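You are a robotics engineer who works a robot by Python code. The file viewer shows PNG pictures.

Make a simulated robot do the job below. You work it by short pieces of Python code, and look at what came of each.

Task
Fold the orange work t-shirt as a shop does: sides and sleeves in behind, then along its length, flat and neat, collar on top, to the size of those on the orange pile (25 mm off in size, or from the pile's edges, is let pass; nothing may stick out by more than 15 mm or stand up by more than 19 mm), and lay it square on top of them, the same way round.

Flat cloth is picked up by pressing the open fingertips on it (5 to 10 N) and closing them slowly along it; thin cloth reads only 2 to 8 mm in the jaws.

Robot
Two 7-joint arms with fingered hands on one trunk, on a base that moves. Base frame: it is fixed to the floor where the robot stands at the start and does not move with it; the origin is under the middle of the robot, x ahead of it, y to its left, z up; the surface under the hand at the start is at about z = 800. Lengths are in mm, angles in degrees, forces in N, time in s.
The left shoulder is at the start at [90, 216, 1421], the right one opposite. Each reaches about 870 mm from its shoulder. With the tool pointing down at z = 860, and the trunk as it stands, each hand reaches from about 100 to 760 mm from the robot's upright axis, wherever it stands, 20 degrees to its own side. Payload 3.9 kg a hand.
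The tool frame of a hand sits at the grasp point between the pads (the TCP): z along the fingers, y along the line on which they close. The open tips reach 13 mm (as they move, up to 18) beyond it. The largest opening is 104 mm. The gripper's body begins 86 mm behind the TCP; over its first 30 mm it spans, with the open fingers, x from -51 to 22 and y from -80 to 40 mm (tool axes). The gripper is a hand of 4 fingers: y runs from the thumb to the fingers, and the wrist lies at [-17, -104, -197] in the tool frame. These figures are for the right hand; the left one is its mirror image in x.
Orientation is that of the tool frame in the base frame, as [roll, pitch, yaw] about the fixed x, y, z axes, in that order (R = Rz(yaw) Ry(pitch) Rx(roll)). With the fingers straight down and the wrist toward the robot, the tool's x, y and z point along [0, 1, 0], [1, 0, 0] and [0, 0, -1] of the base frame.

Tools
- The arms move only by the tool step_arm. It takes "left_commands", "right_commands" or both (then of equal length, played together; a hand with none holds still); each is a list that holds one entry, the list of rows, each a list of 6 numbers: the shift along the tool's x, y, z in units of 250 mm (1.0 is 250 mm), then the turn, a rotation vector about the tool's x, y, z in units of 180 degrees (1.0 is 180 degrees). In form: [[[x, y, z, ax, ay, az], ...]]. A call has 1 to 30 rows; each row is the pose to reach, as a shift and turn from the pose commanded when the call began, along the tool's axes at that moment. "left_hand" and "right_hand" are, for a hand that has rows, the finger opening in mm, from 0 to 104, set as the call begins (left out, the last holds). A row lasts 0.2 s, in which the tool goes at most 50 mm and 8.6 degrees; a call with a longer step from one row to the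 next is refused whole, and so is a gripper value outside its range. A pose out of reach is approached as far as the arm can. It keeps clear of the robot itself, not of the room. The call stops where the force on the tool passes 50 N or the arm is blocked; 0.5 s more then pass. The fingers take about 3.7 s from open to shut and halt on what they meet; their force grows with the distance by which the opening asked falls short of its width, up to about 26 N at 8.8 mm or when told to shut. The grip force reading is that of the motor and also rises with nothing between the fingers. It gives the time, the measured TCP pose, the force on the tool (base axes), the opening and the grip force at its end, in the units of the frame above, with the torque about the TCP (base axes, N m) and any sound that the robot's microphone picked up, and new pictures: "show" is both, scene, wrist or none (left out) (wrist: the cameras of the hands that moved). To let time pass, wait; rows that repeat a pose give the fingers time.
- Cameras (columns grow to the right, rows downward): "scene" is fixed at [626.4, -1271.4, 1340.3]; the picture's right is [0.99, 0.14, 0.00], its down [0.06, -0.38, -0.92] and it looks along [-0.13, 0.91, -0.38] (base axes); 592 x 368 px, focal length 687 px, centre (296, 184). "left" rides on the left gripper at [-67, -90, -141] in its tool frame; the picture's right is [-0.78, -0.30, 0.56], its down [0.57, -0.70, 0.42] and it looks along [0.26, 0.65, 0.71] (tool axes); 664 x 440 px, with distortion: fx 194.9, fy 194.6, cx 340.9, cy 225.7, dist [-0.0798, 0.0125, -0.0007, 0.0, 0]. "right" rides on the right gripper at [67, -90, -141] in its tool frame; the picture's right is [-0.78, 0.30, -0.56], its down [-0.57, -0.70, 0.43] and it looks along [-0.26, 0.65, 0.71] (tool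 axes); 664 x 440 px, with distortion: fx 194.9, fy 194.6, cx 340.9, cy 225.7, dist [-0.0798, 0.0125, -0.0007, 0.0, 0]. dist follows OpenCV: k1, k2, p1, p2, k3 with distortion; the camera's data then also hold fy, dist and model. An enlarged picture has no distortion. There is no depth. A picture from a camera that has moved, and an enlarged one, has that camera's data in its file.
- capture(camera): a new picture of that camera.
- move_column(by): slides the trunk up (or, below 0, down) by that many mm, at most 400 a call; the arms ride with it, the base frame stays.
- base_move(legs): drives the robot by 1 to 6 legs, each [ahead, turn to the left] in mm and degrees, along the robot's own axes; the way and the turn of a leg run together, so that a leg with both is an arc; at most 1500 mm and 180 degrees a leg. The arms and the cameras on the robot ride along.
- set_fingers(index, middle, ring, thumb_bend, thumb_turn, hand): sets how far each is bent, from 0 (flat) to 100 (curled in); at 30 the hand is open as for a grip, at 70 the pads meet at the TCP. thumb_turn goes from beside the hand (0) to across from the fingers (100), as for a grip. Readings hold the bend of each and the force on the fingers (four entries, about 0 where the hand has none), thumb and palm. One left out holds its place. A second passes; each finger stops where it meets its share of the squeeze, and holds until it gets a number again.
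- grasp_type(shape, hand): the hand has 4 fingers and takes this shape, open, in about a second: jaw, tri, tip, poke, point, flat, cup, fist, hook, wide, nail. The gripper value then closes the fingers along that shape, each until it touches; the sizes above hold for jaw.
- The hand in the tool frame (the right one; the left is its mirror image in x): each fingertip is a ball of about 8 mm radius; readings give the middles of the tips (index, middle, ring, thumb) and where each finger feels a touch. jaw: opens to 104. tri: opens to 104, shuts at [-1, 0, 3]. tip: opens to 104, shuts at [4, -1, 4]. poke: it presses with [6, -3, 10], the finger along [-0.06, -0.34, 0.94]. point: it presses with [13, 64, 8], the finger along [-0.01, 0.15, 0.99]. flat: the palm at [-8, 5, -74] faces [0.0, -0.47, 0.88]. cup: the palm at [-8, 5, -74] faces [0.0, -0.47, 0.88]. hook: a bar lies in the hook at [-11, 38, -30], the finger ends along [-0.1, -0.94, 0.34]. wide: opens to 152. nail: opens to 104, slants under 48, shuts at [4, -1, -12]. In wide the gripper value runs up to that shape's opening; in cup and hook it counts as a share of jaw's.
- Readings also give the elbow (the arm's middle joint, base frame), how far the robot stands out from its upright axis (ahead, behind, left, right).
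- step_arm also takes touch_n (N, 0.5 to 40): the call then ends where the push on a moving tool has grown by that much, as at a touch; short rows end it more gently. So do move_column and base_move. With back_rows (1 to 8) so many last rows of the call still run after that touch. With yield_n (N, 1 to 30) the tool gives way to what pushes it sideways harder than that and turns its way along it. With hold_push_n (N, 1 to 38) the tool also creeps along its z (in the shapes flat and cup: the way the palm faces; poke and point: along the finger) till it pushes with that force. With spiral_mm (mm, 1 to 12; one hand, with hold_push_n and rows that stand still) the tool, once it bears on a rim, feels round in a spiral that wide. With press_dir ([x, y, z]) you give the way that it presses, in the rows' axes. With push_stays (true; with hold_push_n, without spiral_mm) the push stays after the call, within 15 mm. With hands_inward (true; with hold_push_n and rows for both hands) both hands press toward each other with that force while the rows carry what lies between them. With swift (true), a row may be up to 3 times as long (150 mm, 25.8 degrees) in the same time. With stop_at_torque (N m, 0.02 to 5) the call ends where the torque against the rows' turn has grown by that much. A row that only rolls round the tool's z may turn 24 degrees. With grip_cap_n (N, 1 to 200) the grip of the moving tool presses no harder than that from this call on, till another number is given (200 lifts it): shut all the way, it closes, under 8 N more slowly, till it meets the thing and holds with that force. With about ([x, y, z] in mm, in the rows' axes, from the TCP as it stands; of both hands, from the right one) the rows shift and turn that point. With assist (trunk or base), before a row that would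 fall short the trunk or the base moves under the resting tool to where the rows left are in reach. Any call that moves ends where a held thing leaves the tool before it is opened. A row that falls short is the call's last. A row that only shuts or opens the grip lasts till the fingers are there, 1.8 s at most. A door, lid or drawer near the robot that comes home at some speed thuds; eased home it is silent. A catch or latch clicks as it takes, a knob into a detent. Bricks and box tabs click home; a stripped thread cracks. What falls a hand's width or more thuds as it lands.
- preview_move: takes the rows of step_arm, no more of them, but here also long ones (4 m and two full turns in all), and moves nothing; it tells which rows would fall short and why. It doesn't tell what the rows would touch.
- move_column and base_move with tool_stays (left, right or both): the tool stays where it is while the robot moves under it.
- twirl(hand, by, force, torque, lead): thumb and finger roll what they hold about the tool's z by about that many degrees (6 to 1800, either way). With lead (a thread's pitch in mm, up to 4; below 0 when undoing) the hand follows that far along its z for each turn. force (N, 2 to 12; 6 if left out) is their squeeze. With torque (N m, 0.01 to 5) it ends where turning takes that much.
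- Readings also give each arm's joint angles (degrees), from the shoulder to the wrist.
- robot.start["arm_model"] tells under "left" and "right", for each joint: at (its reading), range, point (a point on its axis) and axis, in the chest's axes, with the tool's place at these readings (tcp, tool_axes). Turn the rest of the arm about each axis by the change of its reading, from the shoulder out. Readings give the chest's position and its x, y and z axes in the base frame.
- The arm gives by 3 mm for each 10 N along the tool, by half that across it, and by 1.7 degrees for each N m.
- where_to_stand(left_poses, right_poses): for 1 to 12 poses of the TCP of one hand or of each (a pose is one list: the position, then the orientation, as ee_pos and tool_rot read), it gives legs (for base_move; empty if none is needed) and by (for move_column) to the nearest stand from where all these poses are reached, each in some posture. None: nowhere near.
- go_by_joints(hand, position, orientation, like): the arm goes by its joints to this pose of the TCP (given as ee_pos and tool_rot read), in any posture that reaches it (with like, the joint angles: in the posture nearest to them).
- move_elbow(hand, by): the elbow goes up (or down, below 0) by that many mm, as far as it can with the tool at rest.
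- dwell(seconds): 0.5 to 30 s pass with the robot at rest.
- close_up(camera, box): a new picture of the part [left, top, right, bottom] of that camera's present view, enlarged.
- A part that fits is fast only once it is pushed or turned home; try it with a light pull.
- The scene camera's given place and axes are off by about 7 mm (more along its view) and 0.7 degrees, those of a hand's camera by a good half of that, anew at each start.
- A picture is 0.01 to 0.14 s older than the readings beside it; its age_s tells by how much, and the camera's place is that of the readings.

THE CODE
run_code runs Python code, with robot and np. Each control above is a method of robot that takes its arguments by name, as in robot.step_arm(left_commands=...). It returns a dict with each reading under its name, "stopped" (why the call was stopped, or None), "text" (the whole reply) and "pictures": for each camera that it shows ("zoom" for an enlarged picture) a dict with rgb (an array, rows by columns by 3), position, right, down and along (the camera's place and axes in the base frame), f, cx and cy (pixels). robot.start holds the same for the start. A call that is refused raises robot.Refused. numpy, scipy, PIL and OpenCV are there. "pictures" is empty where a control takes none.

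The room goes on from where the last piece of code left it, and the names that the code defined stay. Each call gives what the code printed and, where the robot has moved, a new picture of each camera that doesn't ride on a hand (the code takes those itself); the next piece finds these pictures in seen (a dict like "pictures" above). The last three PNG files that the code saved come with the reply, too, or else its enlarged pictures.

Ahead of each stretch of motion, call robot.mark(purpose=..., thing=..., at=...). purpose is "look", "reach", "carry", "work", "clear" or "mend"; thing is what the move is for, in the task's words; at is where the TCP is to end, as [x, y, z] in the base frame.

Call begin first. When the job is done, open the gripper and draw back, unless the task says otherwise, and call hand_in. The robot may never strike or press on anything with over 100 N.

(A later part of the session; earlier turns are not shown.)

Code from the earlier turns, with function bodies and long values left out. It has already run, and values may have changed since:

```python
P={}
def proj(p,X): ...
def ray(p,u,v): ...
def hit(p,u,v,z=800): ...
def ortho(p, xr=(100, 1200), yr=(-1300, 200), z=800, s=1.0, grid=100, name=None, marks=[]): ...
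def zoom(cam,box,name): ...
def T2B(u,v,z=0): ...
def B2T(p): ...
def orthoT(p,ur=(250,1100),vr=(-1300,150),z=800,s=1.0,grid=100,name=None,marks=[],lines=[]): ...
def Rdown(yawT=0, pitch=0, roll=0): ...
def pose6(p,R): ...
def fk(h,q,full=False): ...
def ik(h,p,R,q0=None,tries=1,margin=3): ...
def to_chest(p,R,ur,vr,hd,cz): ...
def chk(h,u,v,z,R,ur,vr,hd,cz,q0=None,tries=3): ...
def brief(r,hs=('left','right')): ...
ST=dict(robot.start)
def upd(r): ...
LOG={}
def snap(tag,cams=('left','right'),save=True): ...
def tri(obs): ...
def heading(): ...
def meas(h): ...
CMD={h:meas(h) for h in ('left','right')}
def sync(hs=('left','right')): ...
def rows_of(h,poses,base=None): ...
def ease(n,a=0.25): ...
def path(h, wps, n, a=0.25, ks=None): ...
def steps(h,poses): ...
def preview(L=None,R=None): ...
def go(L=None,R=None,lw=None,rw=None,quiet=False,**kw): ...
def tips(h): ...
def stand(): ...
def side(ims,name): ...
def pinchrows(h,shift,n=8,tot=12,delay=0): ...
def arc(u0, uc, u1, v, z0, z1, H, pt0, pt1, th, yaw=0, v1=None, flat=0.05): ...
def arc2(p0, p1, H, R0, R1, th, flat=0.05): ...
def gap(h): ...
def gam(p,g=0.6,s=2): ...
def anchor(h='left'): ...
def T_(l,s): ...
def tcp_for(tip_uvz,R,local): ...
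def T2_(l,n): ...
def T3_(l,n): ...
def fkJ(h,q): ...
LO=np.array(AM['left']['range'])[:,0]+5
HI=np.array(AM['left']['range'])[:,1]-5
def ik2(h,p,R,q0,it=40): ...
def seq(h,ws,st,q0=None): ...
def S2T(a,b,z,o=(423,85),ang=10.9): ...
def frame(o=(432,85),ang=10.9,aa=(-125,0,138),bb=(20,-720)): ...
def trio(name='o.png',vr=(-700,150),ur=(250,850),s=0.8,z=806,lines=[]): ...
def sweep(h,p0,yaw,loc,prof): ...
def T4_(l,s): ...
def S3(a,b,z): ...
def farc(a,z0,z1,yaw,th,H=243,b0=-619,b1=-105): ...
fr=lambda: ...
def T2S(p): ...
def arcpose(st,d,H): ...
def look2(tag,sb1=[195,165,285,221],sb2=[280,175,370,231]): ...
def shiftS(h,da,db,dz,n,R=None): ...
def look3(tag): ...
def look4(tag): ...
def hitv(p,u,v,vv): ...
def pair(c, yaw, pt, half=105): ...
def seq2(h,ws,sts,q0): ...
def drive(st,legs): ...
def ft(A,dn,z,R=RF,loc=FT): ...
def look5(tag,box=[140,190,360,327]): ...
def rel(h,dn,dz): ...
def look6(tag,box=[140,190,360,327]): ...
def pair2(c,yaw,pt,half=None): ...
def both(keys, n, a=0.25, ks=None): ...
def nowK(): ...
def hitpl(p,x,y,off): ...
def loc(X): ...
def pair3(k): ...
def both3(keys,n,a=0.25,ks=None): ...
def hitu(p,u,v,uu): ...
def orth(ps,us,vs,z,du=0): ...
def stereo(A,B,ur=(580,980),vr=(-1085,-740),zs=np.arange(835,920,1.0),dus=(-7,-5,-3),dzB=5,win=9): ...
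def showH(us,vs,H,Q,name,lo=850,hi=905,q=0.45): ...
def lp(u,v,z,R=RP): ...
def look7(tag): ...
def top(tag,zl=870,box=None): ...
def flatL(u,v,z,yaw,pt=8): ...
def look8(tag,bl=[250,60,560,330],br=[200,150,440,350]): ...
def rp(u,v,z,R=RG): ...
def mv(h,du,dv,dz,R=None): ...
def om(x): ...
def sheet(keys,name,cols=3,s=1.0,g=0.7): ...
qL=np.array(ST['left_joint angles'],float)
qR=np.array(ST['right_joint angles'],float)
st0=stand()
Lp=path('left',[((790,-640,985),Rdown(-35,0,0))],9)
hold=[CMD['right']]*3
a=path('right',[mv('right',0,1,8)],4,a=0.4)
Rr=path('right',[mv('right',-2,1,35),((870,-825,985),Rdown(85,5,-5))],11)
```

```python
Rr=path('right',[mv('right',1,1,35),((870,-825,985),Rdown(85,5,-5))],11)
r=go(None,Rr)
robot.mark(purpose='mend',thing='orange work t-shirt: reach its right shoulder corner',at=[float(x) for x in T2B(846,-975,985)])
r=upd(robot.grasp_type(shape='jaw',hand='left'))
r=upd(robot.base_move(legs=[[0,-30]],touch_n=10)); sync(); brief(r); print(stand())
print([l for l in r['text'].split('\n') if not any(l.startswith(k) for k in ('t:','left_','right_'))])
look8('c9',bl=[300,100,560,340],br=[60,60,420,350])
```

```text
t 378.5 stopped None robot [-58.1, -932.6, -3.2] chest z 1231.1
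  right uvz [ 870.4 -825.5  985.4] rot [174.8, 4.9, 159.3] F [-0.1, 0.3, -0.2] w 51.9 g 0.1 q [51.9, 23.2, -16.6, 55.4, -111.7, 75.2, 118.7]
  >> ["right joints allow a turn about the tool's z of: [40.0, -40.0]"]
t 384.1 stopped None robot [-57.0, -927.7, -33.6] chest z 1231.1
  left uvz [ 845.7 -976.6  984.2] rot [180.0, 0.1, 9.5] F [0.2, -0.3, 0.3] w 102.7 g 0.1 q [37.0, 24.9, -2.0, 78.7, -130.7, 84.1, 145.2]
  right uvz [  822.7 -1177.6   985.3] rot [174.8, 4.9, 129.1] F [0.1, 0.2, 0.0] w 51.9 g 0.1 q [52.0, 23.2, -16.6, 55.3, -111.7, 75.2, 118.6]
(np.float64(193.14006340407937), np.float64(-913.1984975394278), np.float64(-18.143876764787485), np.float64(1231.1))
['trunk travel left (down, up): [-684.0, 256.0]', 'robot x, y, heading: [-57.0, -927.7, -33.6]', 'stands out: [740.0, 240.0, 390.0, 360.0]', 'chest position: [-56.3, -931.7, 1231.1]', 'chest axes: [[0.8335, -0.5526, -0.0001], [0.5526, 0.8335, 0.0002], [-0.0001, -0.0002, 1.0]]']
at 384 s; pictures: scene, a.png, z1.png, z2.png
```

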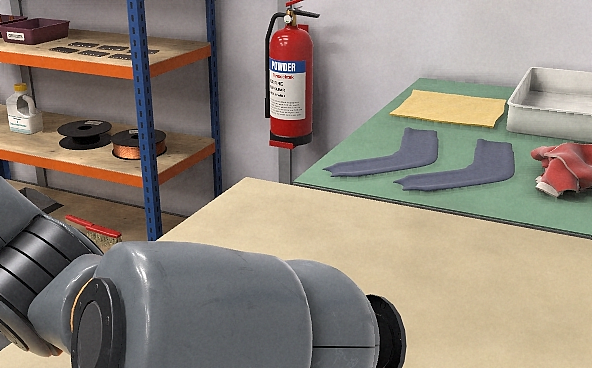

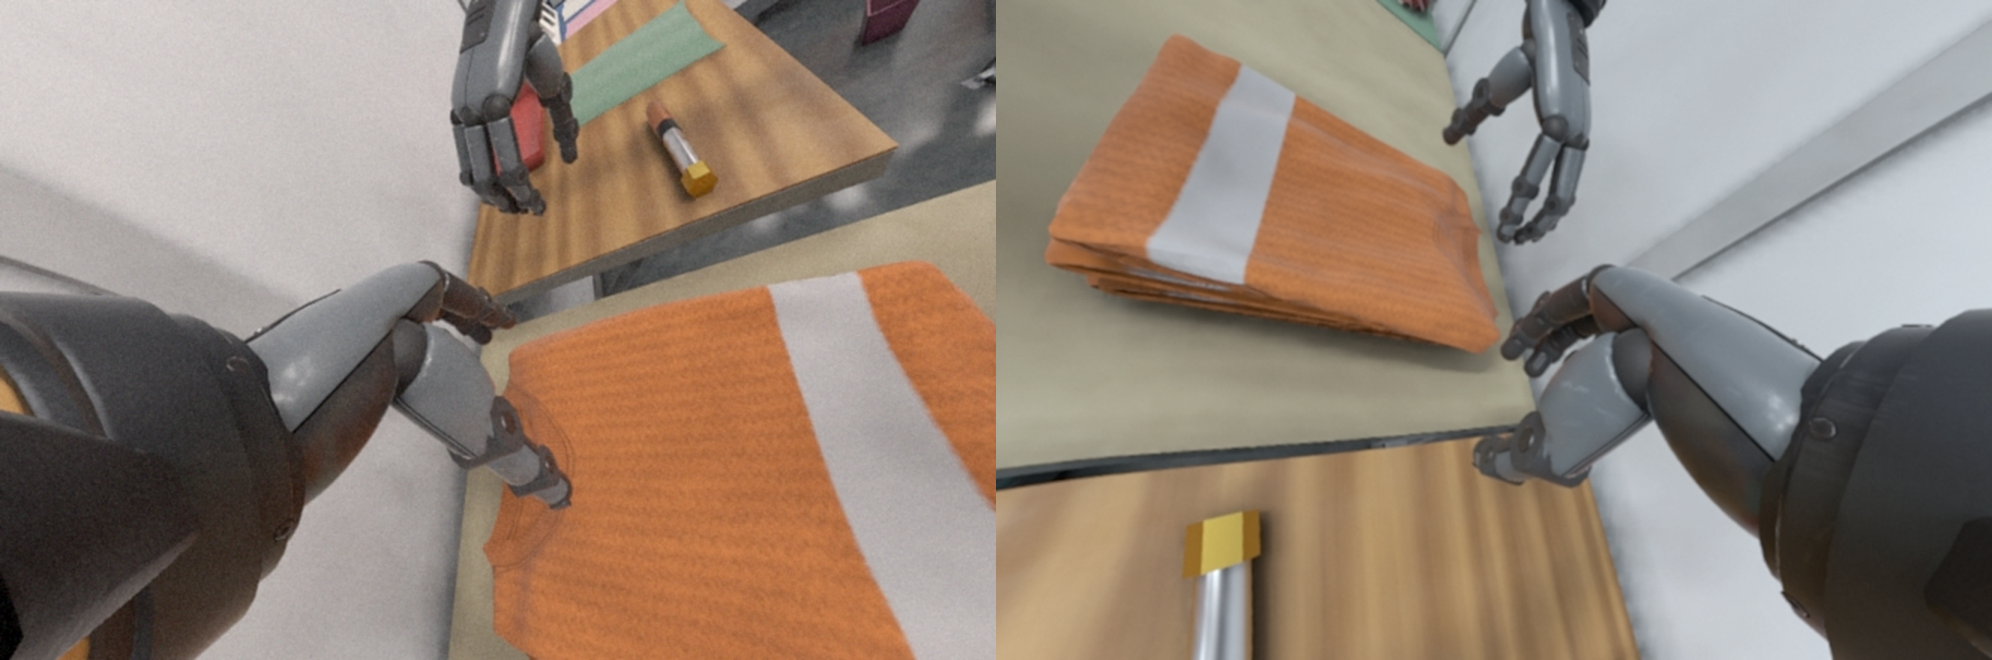

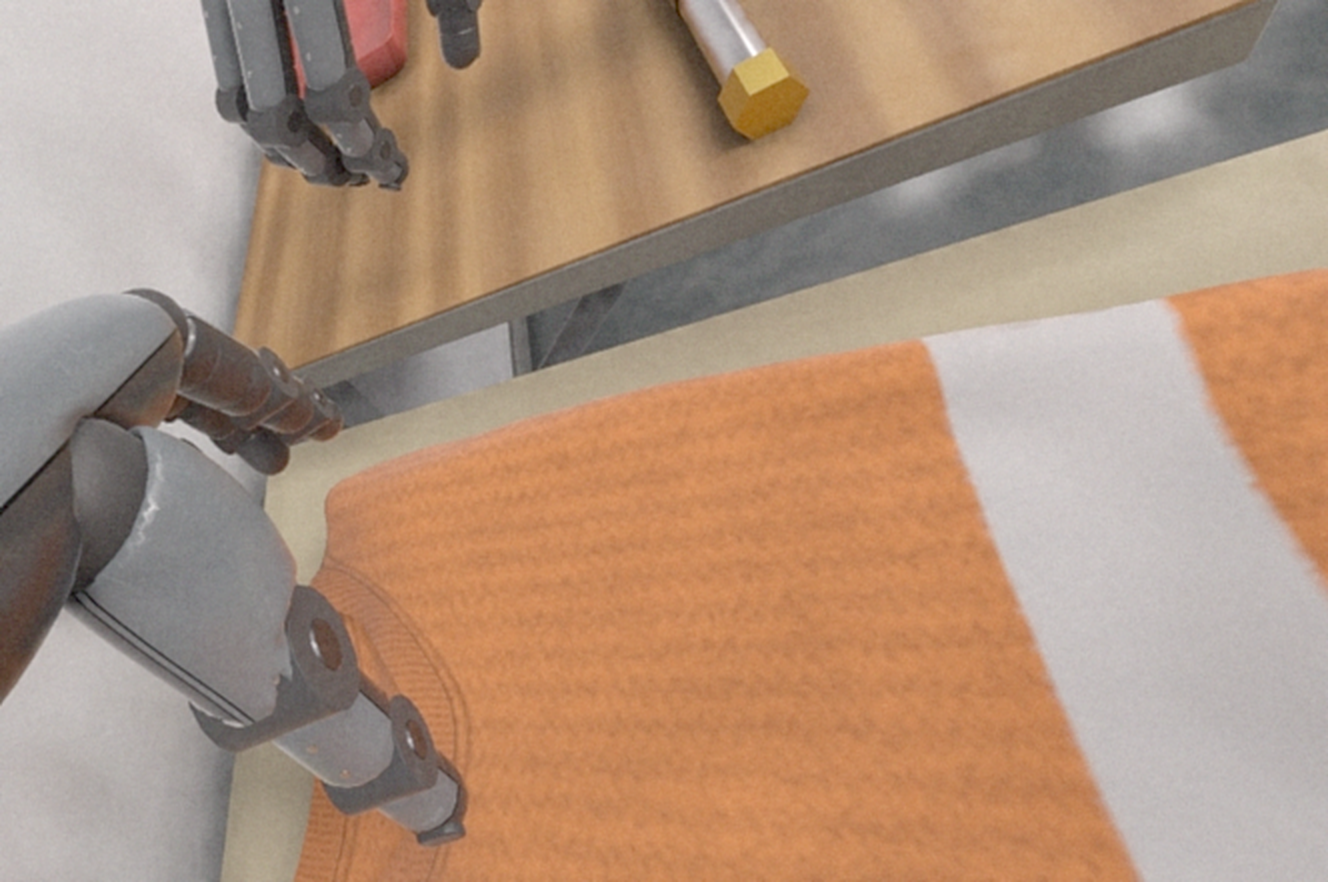

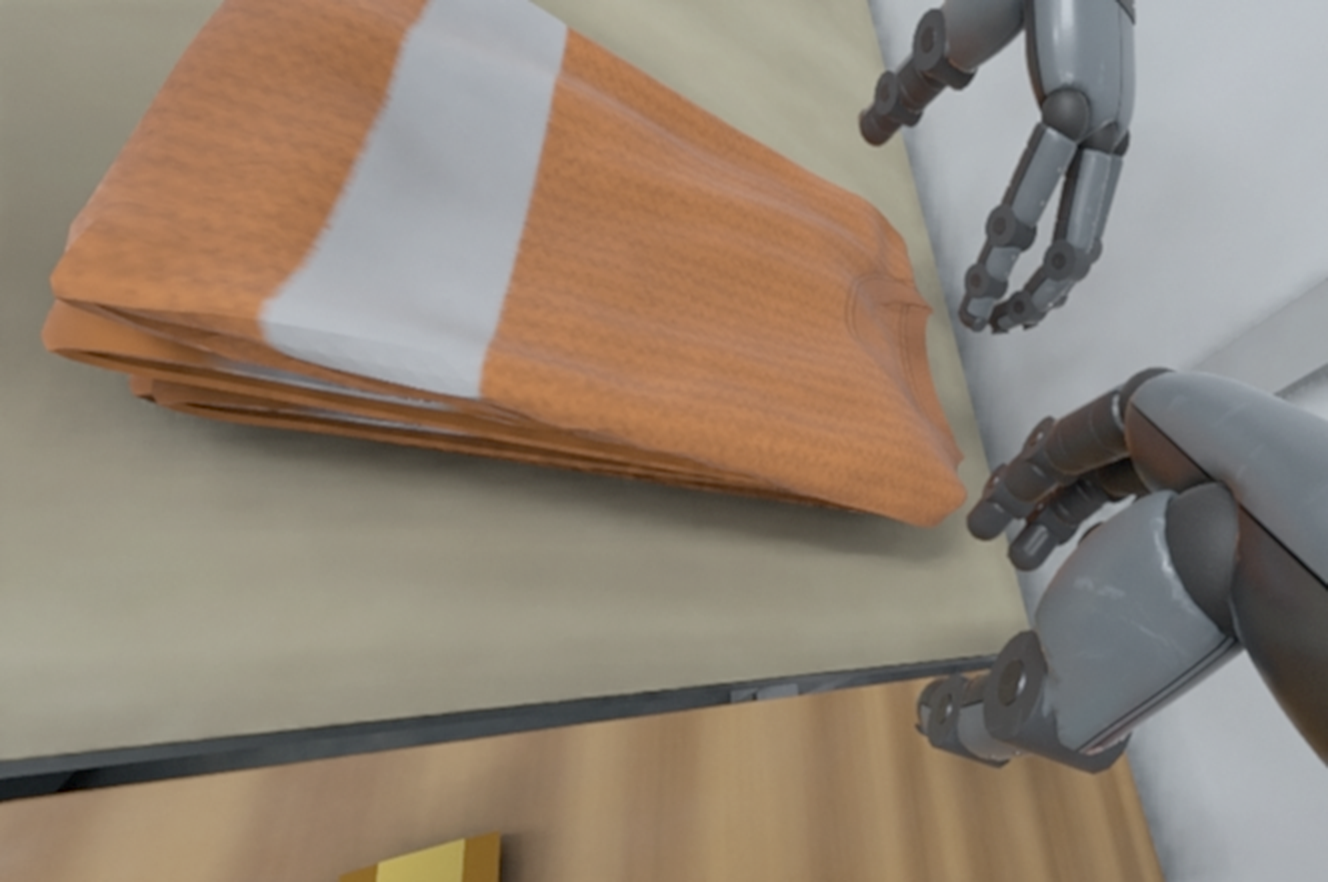

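```python
LOG['c9_r2']=zoom('right',[250,150,350,260],'z2.png'); gam(LOG['c9_r2'],0.7,2).save('z2.png')
LOG['c9_l2']=zoom('left',[310,190,420,300],'z1.png'); gam(LOG['c9_l2'],0.7,2).save('z1.png')
print(tri([('c9_r',964/2,492/2),('c9_l',330/2,492/2)]))
print(tri([('c9_r',964/2,492/2),('111_right',(1457-996)/1.5,325/1.5)]))
print(tri([('c9_r',930/2,527/2),('111_right',(1453-996)/1.5,358/1.5)]))
print('collar R',tri([('c9_r',962/2,462/2),('111_right',(1434-996)/1.5,294/1.5)]))
print('brass',tri([('c9_left',700/1.5,175/1.5),('c9_right',(1222-996)/1.5,542/1.5)]))
side([orthoT(P['left'],ur=(540,1020),vr=(-1130,-730),z=868,s=2.2,grid=25),orthoT(P['right'],ur=(540,1020),vr=(-1130,-730),z=868,s=2.2,grid=25)],'o.png')
```

```text
(array([  926.2, -1069.5,   880.8]), [5.7, 5.7])
(array([  936.7, -1068.6,   881.8]), [2.5, 2.5])
(array([  910.6, -1091.5,   867.9]), [1.5, 1.5])
collar R (array([  971.9, -1020.4,   851.1]), [1.3, 1.3])
brass (array([  692.9, -1225.6,   879.4]), [2.3, 2.3])
at 384 s; pictures: z2.png, z1.png, o.png
```

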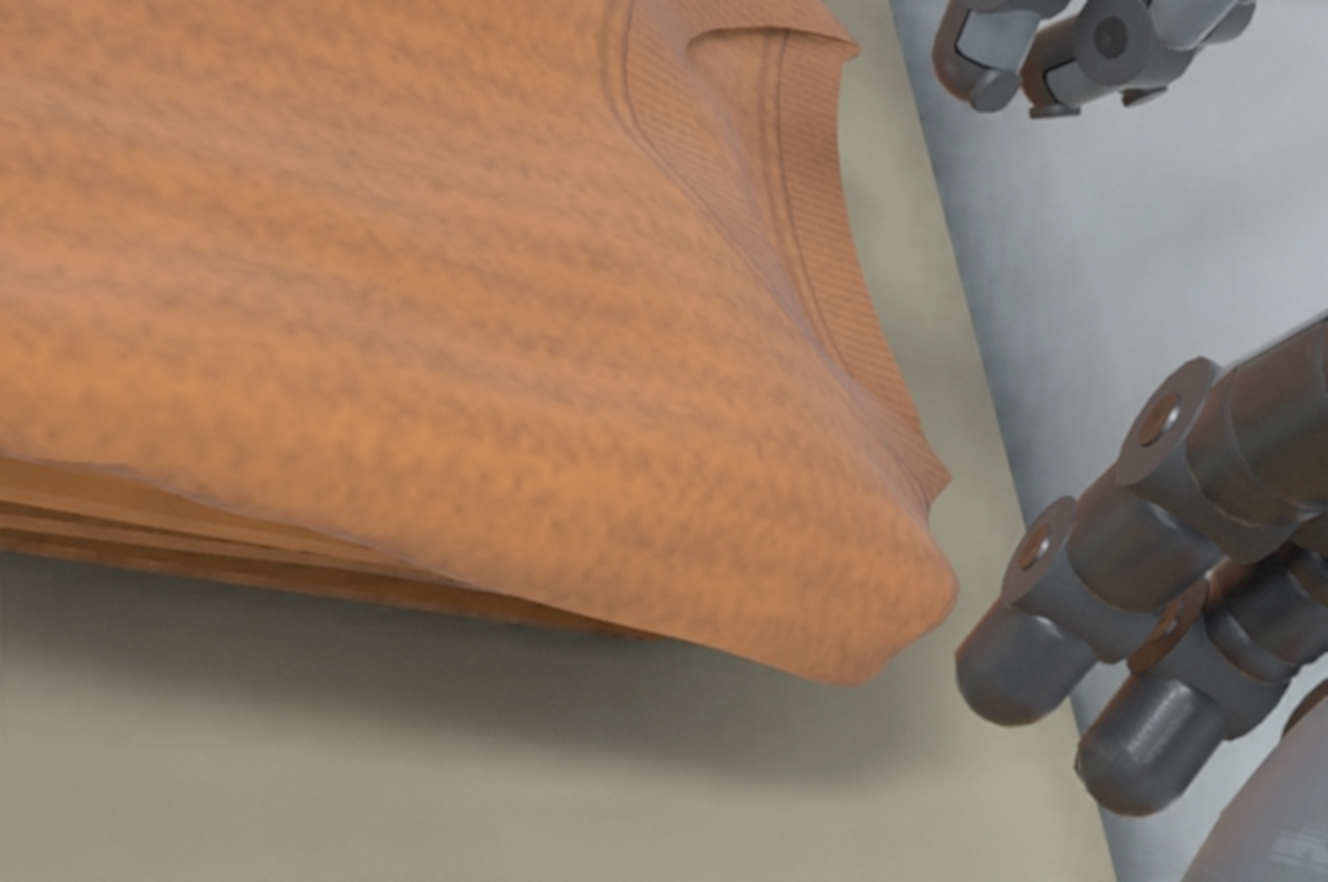

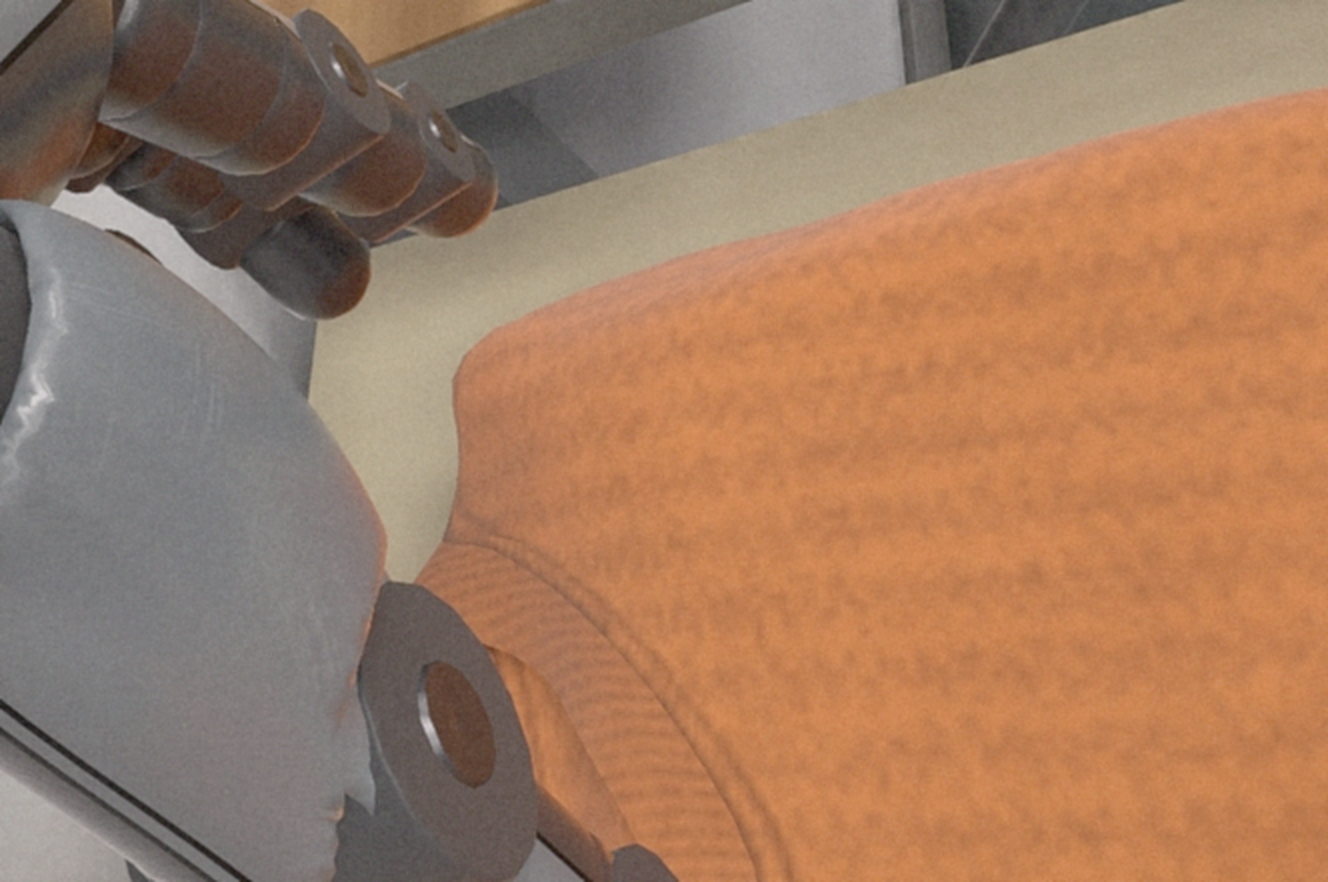

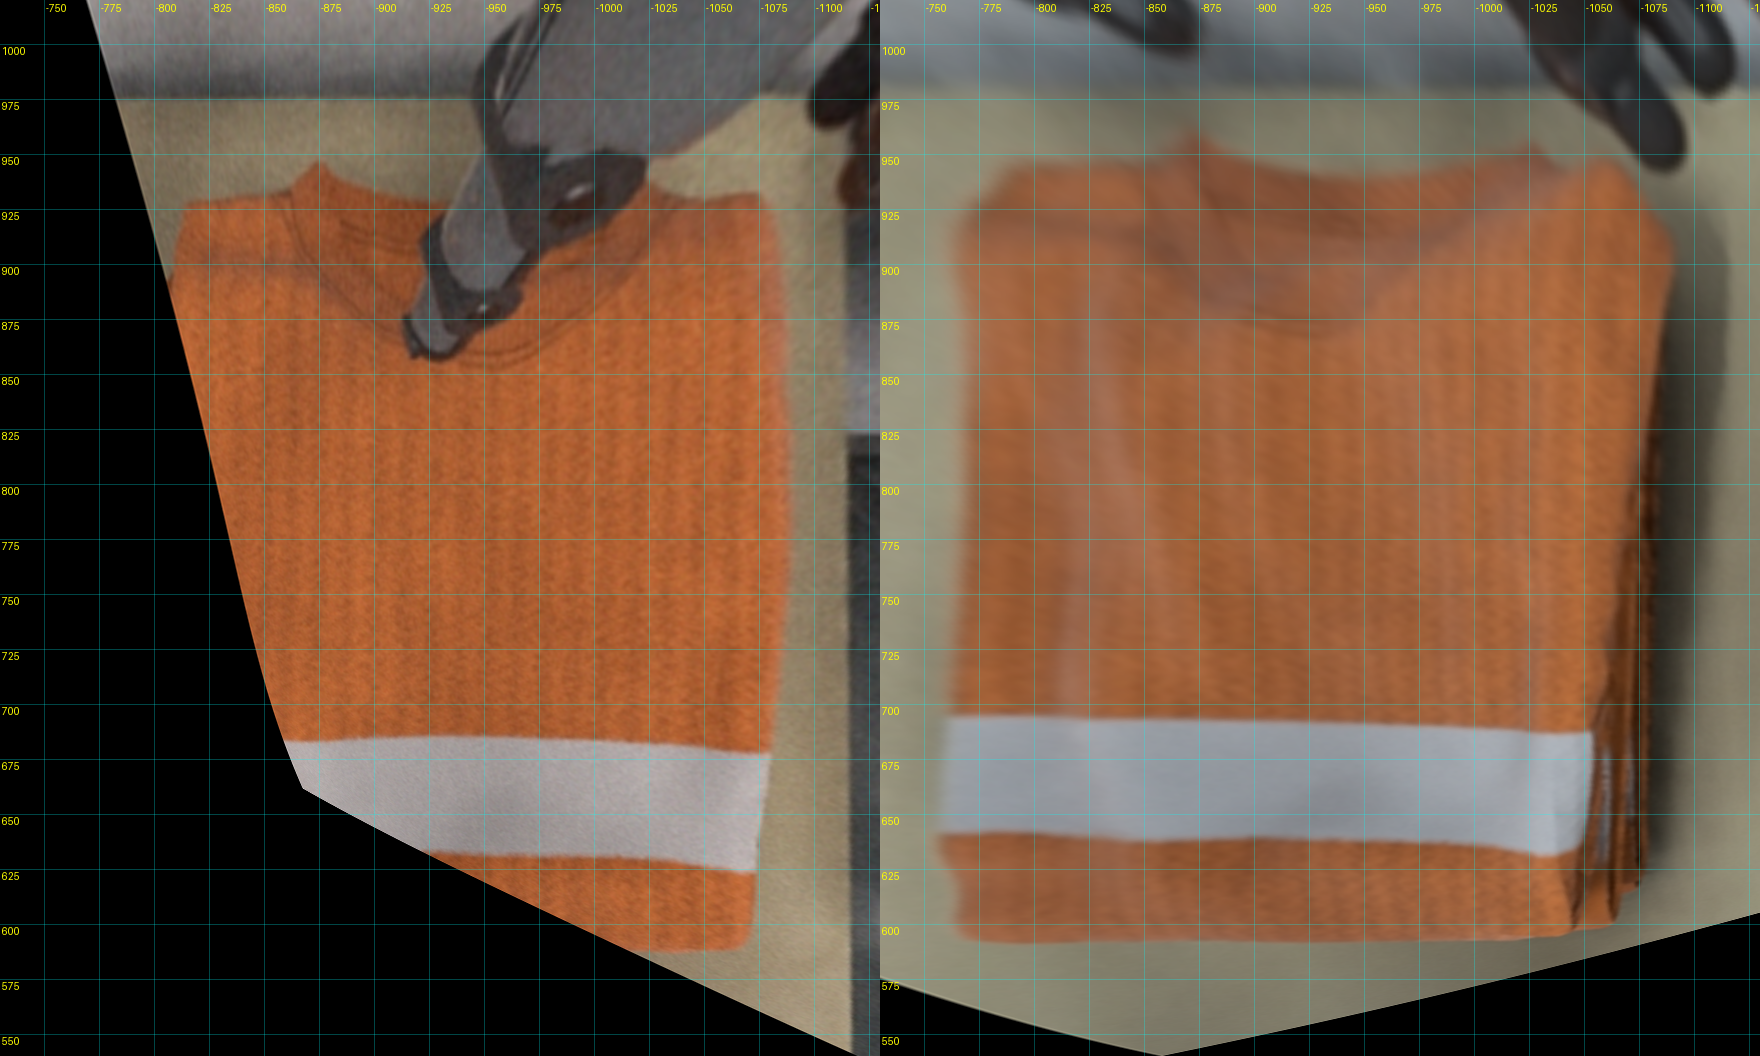

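```python
LG=Rdown(-60,-15,5); RP=Rdown(62,18,0)
Lp=path('left',[((895,-1052,945),Rdown(-60,-10,3)),((908,-1068,900),LG)],12)
Rr=path('right',[((795,-1165,935),RP)],12)
preview(Lp,Rr)
preview(Lp+[(T2B(908,-1068,874),LG)],Rr+[Rr[-1]])
```

```text
L steps [17.9  1.9]
R steps [6.5 1.8]
every row is in reach
left fingertips at the last pose, as now bent (base frame): [[594.0, -1326.0, 881.0], [617.0, -1323.0, 882.0], [640.0, -1319.0, 887.0], [576.0, -1215.0, 915.0]]
right fingertips at the last pose, as now bent (base frame): [[473.0, -1303.0, 942.0], [488.0, -1317.0, 942.0], [502.0, -1332.0, 946.0], [435.0, -1357.0, 921.0]]
L steps [26.   1.9]
R steps [6.5 1.8]
every row is in reach
left fingertips at the last pose, as now bent (base frame): [[594.0, -1326.0, 855.0], [617.0, -1323.0, 856.0], [640.0, -1319.0, 861.0], [576.0, -1215.0, 889.0]]
right fingertips at the last pose, as now bent (base frame): [[473.0, -1303.0, 942.0], [488.0, -1317.0, 942.0], [502.0, -1332.0, 946.0], [435.0, -1357.0, 921.0]]
at 384 s; pictures: scene
```

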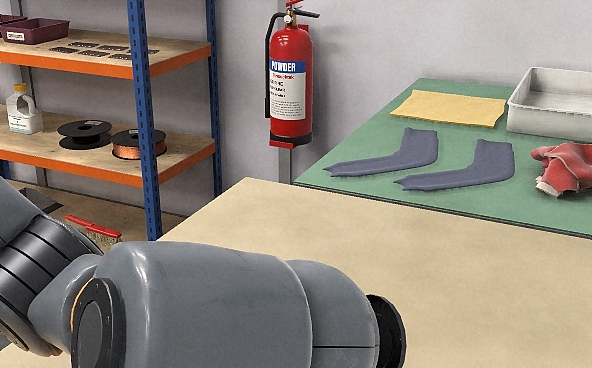

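```python
robot.mark(purpose='mend',thing='orange work t-shirt: pinch its right shoulder corner',at=[float(x) for x in T2B(908,-1068,874)])
r=go(Lp,Rr,lw=56,rw=44)
print(tips('left'),tips('right'),B2T(ST['left_elbow']),B2T(ST['right_elbow']))
look8('d0',bl=[270,160,450,340],br=[150,60,400,300])
```

```text
t 387.0 stopped None robot [-57.0, -927.7, -33.6] chest z 1231.1
  left uvz [  907.7 -1067.3   899.2] rot [-165.0, -4.8, 13.5] F [-0.2, -0.4, -0.1] w 56.5 g 0.1 q [66.2, 12.7, -16.1, 25.1, -141.7, 66.5, 144.8]
  right uvz [  795.2 -1164.8   934.8] rot [162.1, 0.1, 136.5] F [0.2, -0.3, 0.1] w 43.0 g 0.0 q [43.7, 19.8, -11.6, 51.0, -99.9, 76.1, 101.8]
  >> ["left joints allow a turn about the tool's z of: [0.0, -20.0]", "right joints allow a turn about the tool's z of: [60.0, -40.0]"]
[[  915.6 -1100.6   885.5]
 [  934.4 -1090.2   887.1]
 [  954.1 -1081.4   891.4]
 [  889.7 -1035.1   906.2]] [[  801.4 -1134.4   940.6]
 [  818.7 -1143.9   939.7]
 [  836.4 -1155.    943.7]
 [  782.2 -1188.5   922.6]] [ 606.6156945  -820.67551395 1147.9       ] [  395.54053606 -1277.84219853  1058.8       ]
at 387 s; pictures: scene, a.png, z1.png, z2.png
```

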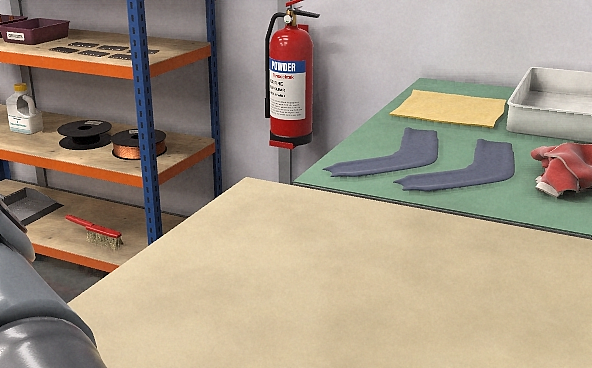

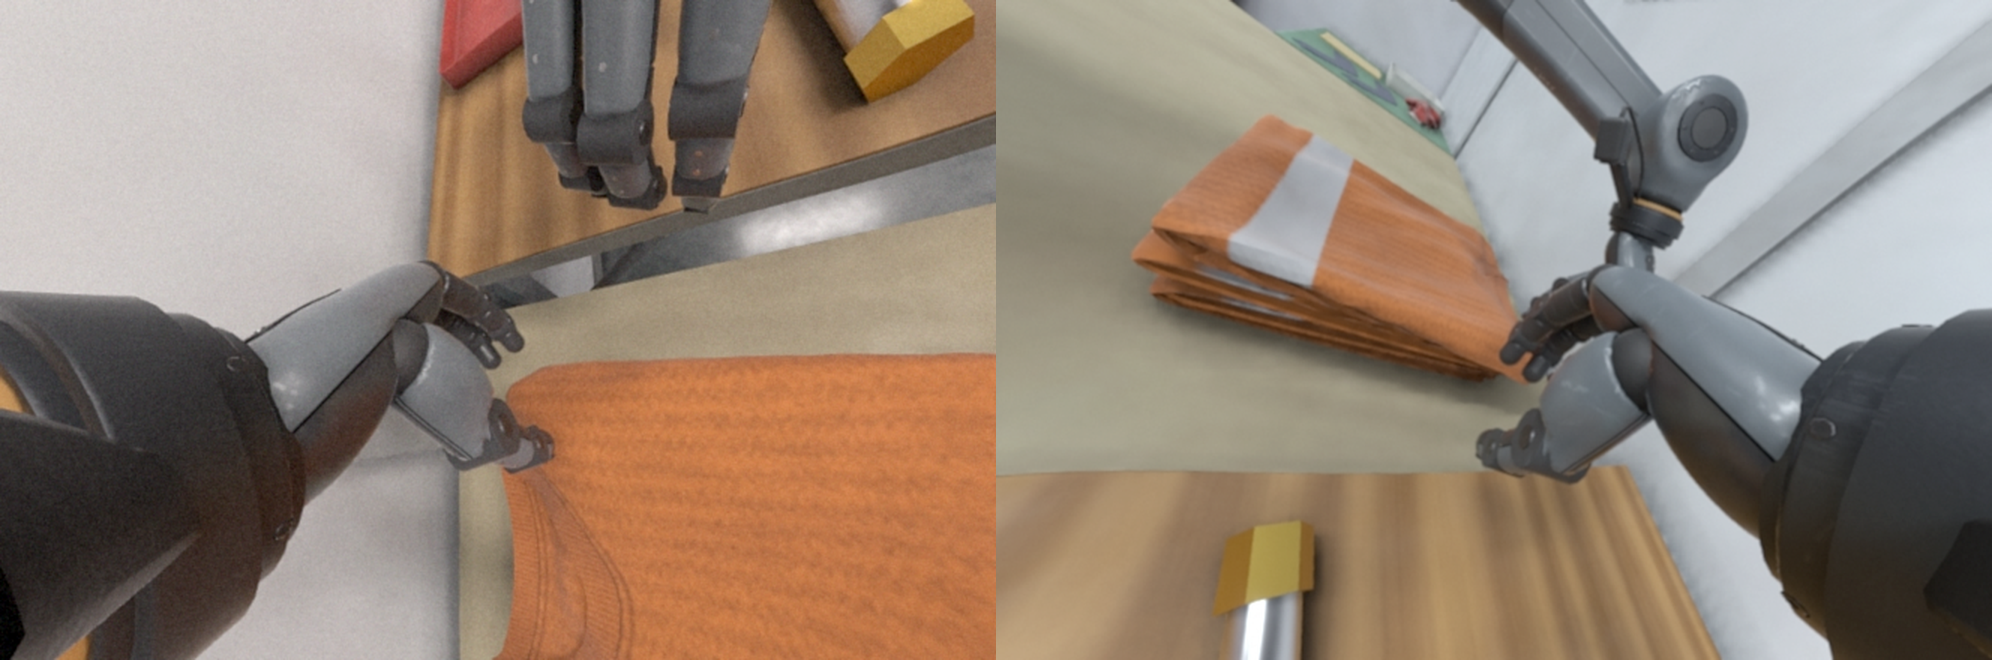

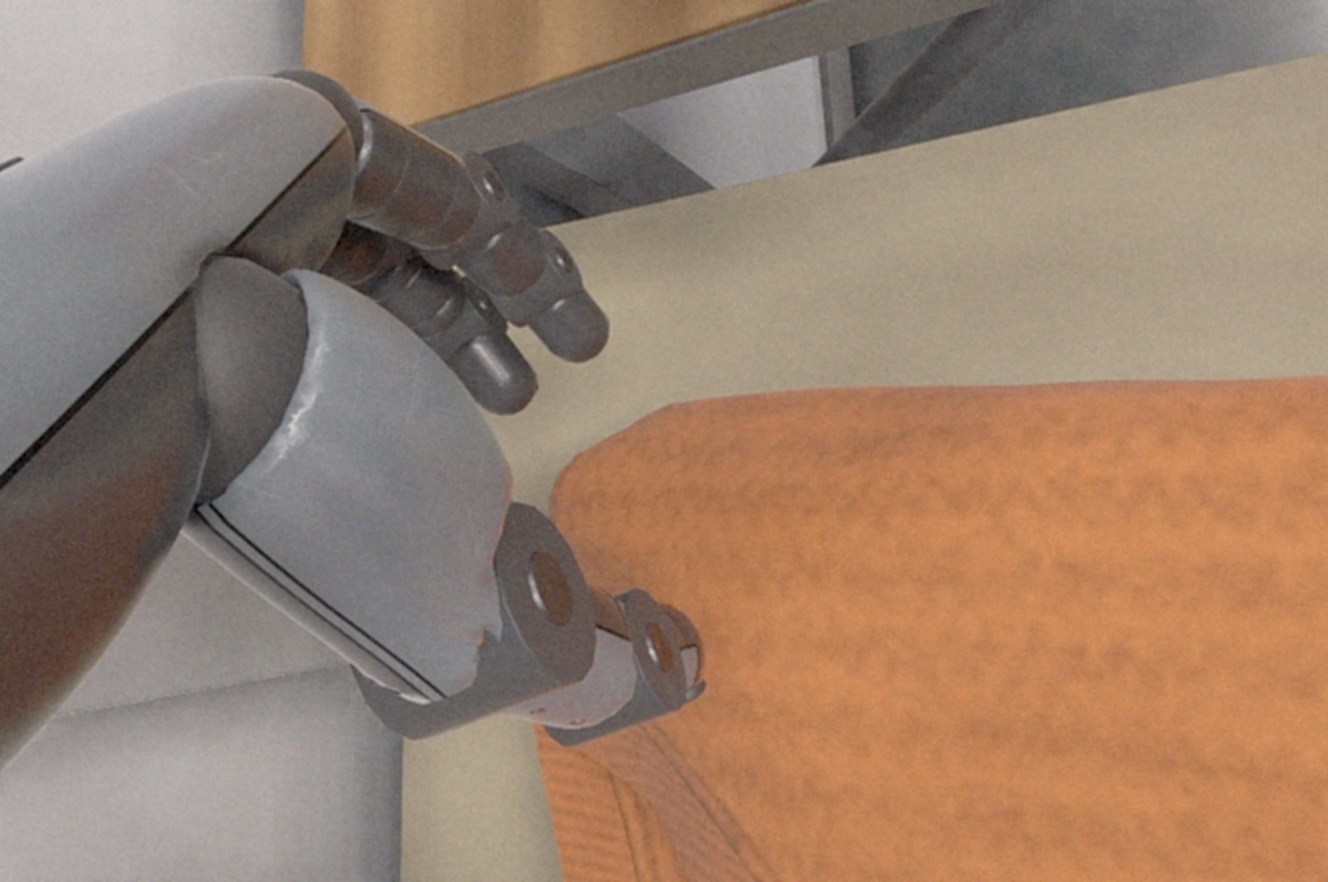

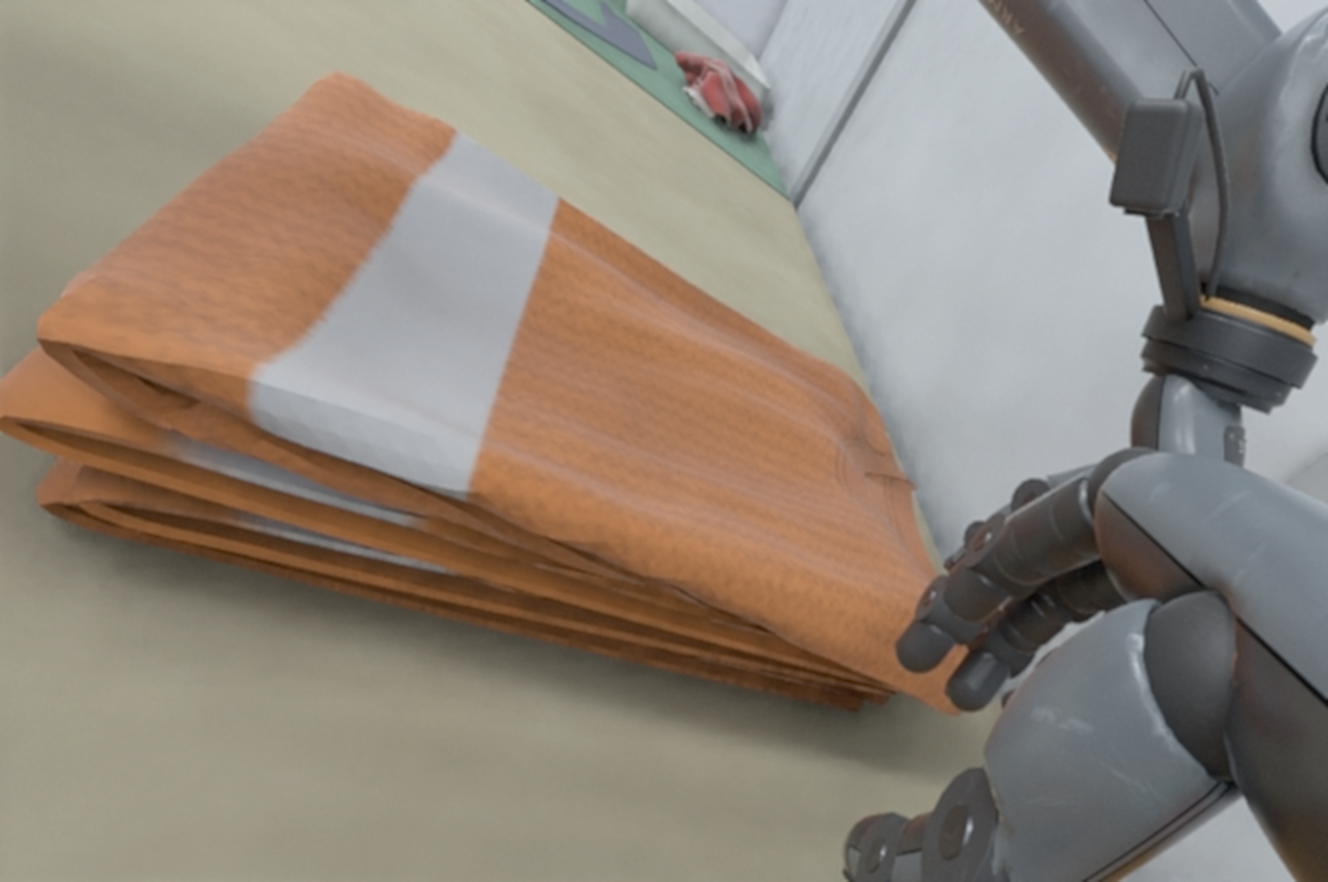

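```python
print(tri([('c9_l2',465/2,355/2),('d0_l',565/2,468/2)]))
for z in (860,870,880): print(z,[B2T(hit(LOG['d0_l'],x/2,y/2,z)).round()[:2] for x,y in [(565,468),(670,405),(850,387),(1200,380)]])
Lp=path('left',[((906,-1068,874),LG)],6)
preview(Lp,None)
r=go(Lp,None,touch_n=4)
print(tips('left'))
look8('d1',bl=[270,160,450,340],br=[250,130,420,300])
```

```text
(array([  926. , -1074.1,   869.5]), [1.6, 1.6])
860 [array([  930., -1075.]), array([  901., -1088.]), array([  860., -1088.]), array([  799., -1084.])]
870 [array([  924., -1074.]), array([  896., -1087.]), array([  857., -1087.]), array([  800., -1082.])]
880 [array([  918., -1073.]), array([  892., -1085.]), array([  855., -1085.]), array([  801., -1081.])]
L steps [5.8 0. ]
every row is in reach
left fingertips at the last pose, as now bent (base frame): [[589.0, -1304.0, 860.0], [609.0, -1299.0, 862.0], [631.0, -1296.0, 867.0], [581.0, -1235.0, 881.0]]
t 388.6 stopped None robot [-57.0, -927.7, -33.6] chest z 1231.2
  left uvz [  905.8 -1068.2   873.8] rot [-165.0, -4.8, 13.5] F [0.1, -0.5, 0.3] w 56.5 g 0.1 q [66.7, 11.0, -15.8, 19.7, -141.7, 62.3, 142.8]
  >> ["left joints allow a turn about the tool's z of: [0.0, -20.0]"]
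[[  913.7 -1101.5   860.1]
 [  932.4 -1091.1   861.7]
 [  952.2 -1082.3   866. ]
 [  887.8 -1036.    880.8]]
at 389 s; pictures: scene, a.png, z1.png, z2.png
```

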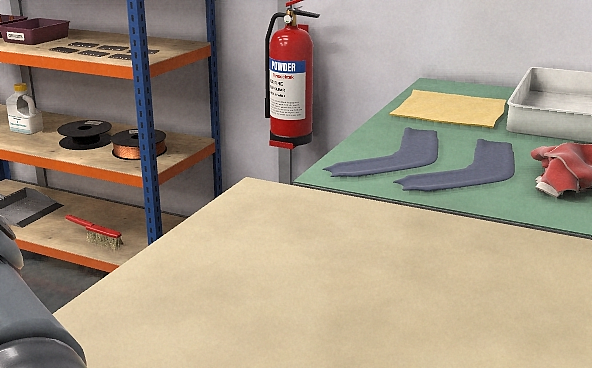

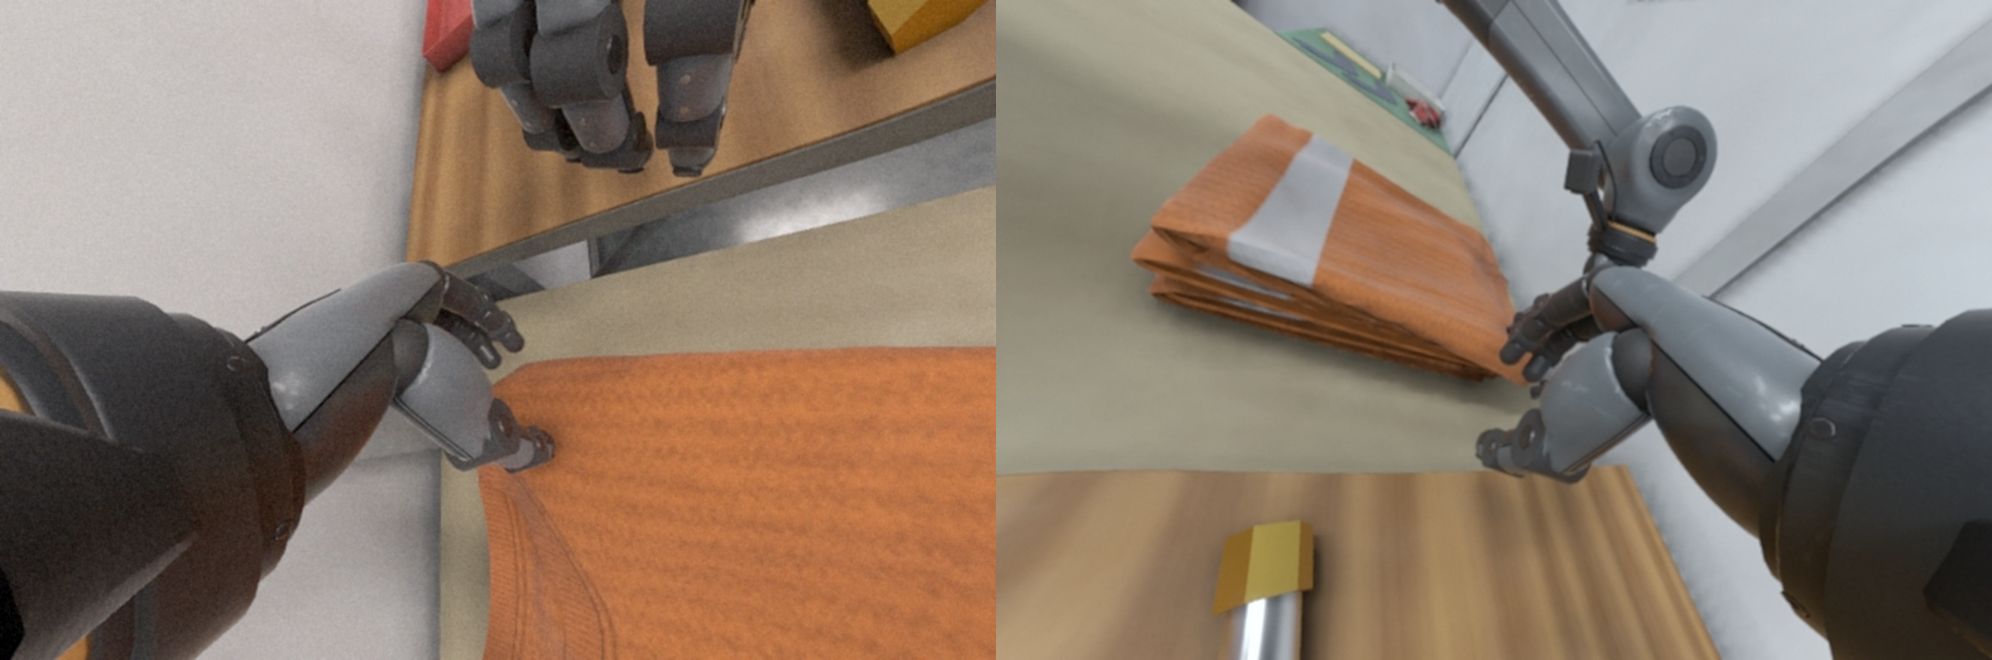

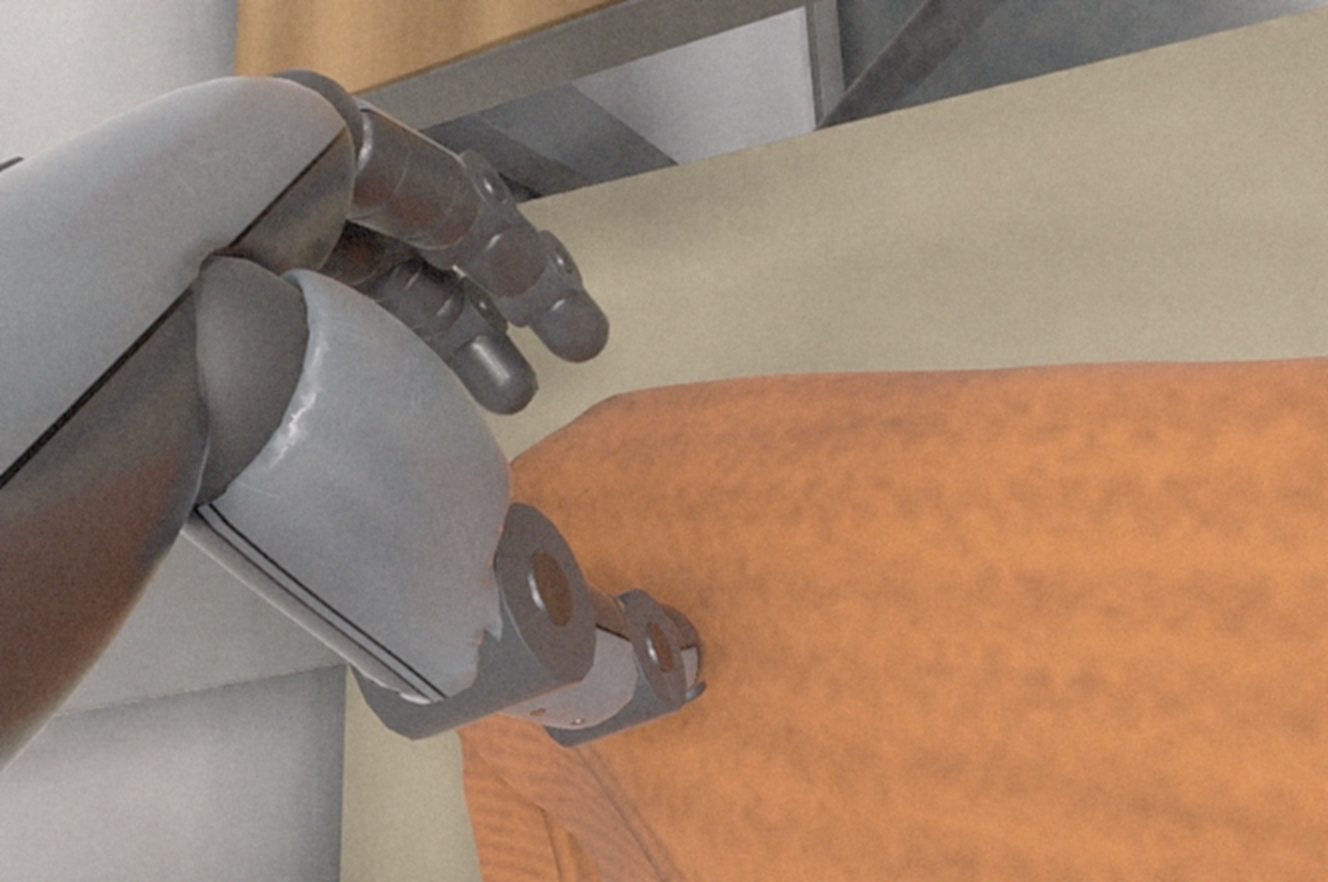

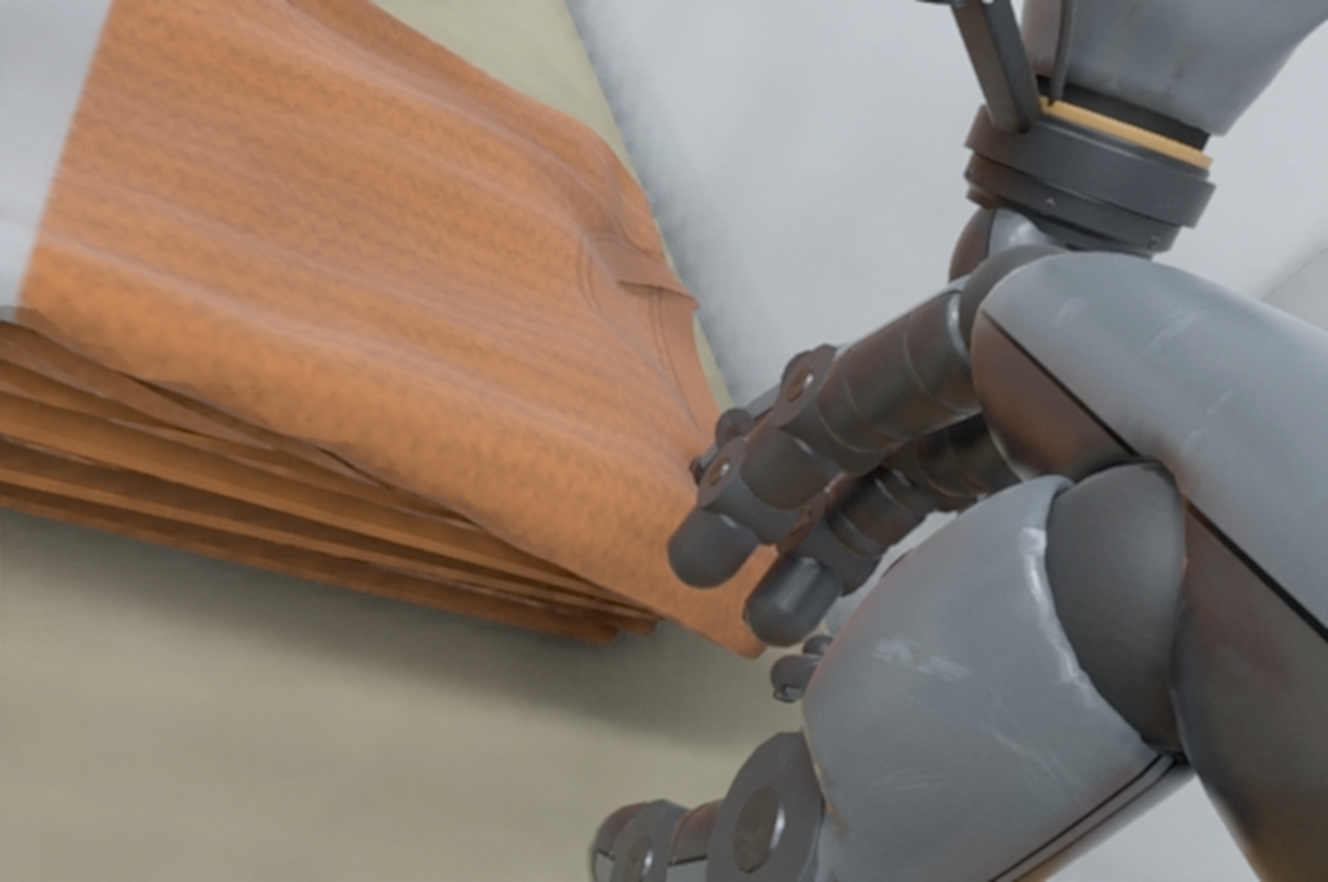

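```python
Lp=path('left',[((903,-1066,873),LG)],6); Lp+= [Lp[-1]]*6
r=go(Lp,None,lw=0,grip_cap_n=14)
print(tips('left'),gap('left'))
look8('d2',bl=[270,160,450,340],br=[250,130,420,300])
```

```text
t 393.7 stopped None robot [-57.0, -927.7, -33.6] chest z 1231.2
  left uvz [  903.  -1066.2   872.8] rot [-165.0, -4.8, 13.5] F [0.4, -0.8, 0.7] w 0.0 g 14.7 q [64.7, 11.8, -16.7, 23.6, -141.5, 63.5, 144.0]
  >> ["left joints allow a turn about the tool's z of: [0.0, -20.0]"]
[[  898.  -1070.    868.1]
 [  912.8 -1060.4   869.1]
 [  927.3 -1052.2   873.8]
 [  902.3 -1058.4   872.1]] [12.9, 11.1, 25.9]
at 394 s; pictures: scene, a.png, z1.png, z2.png
```

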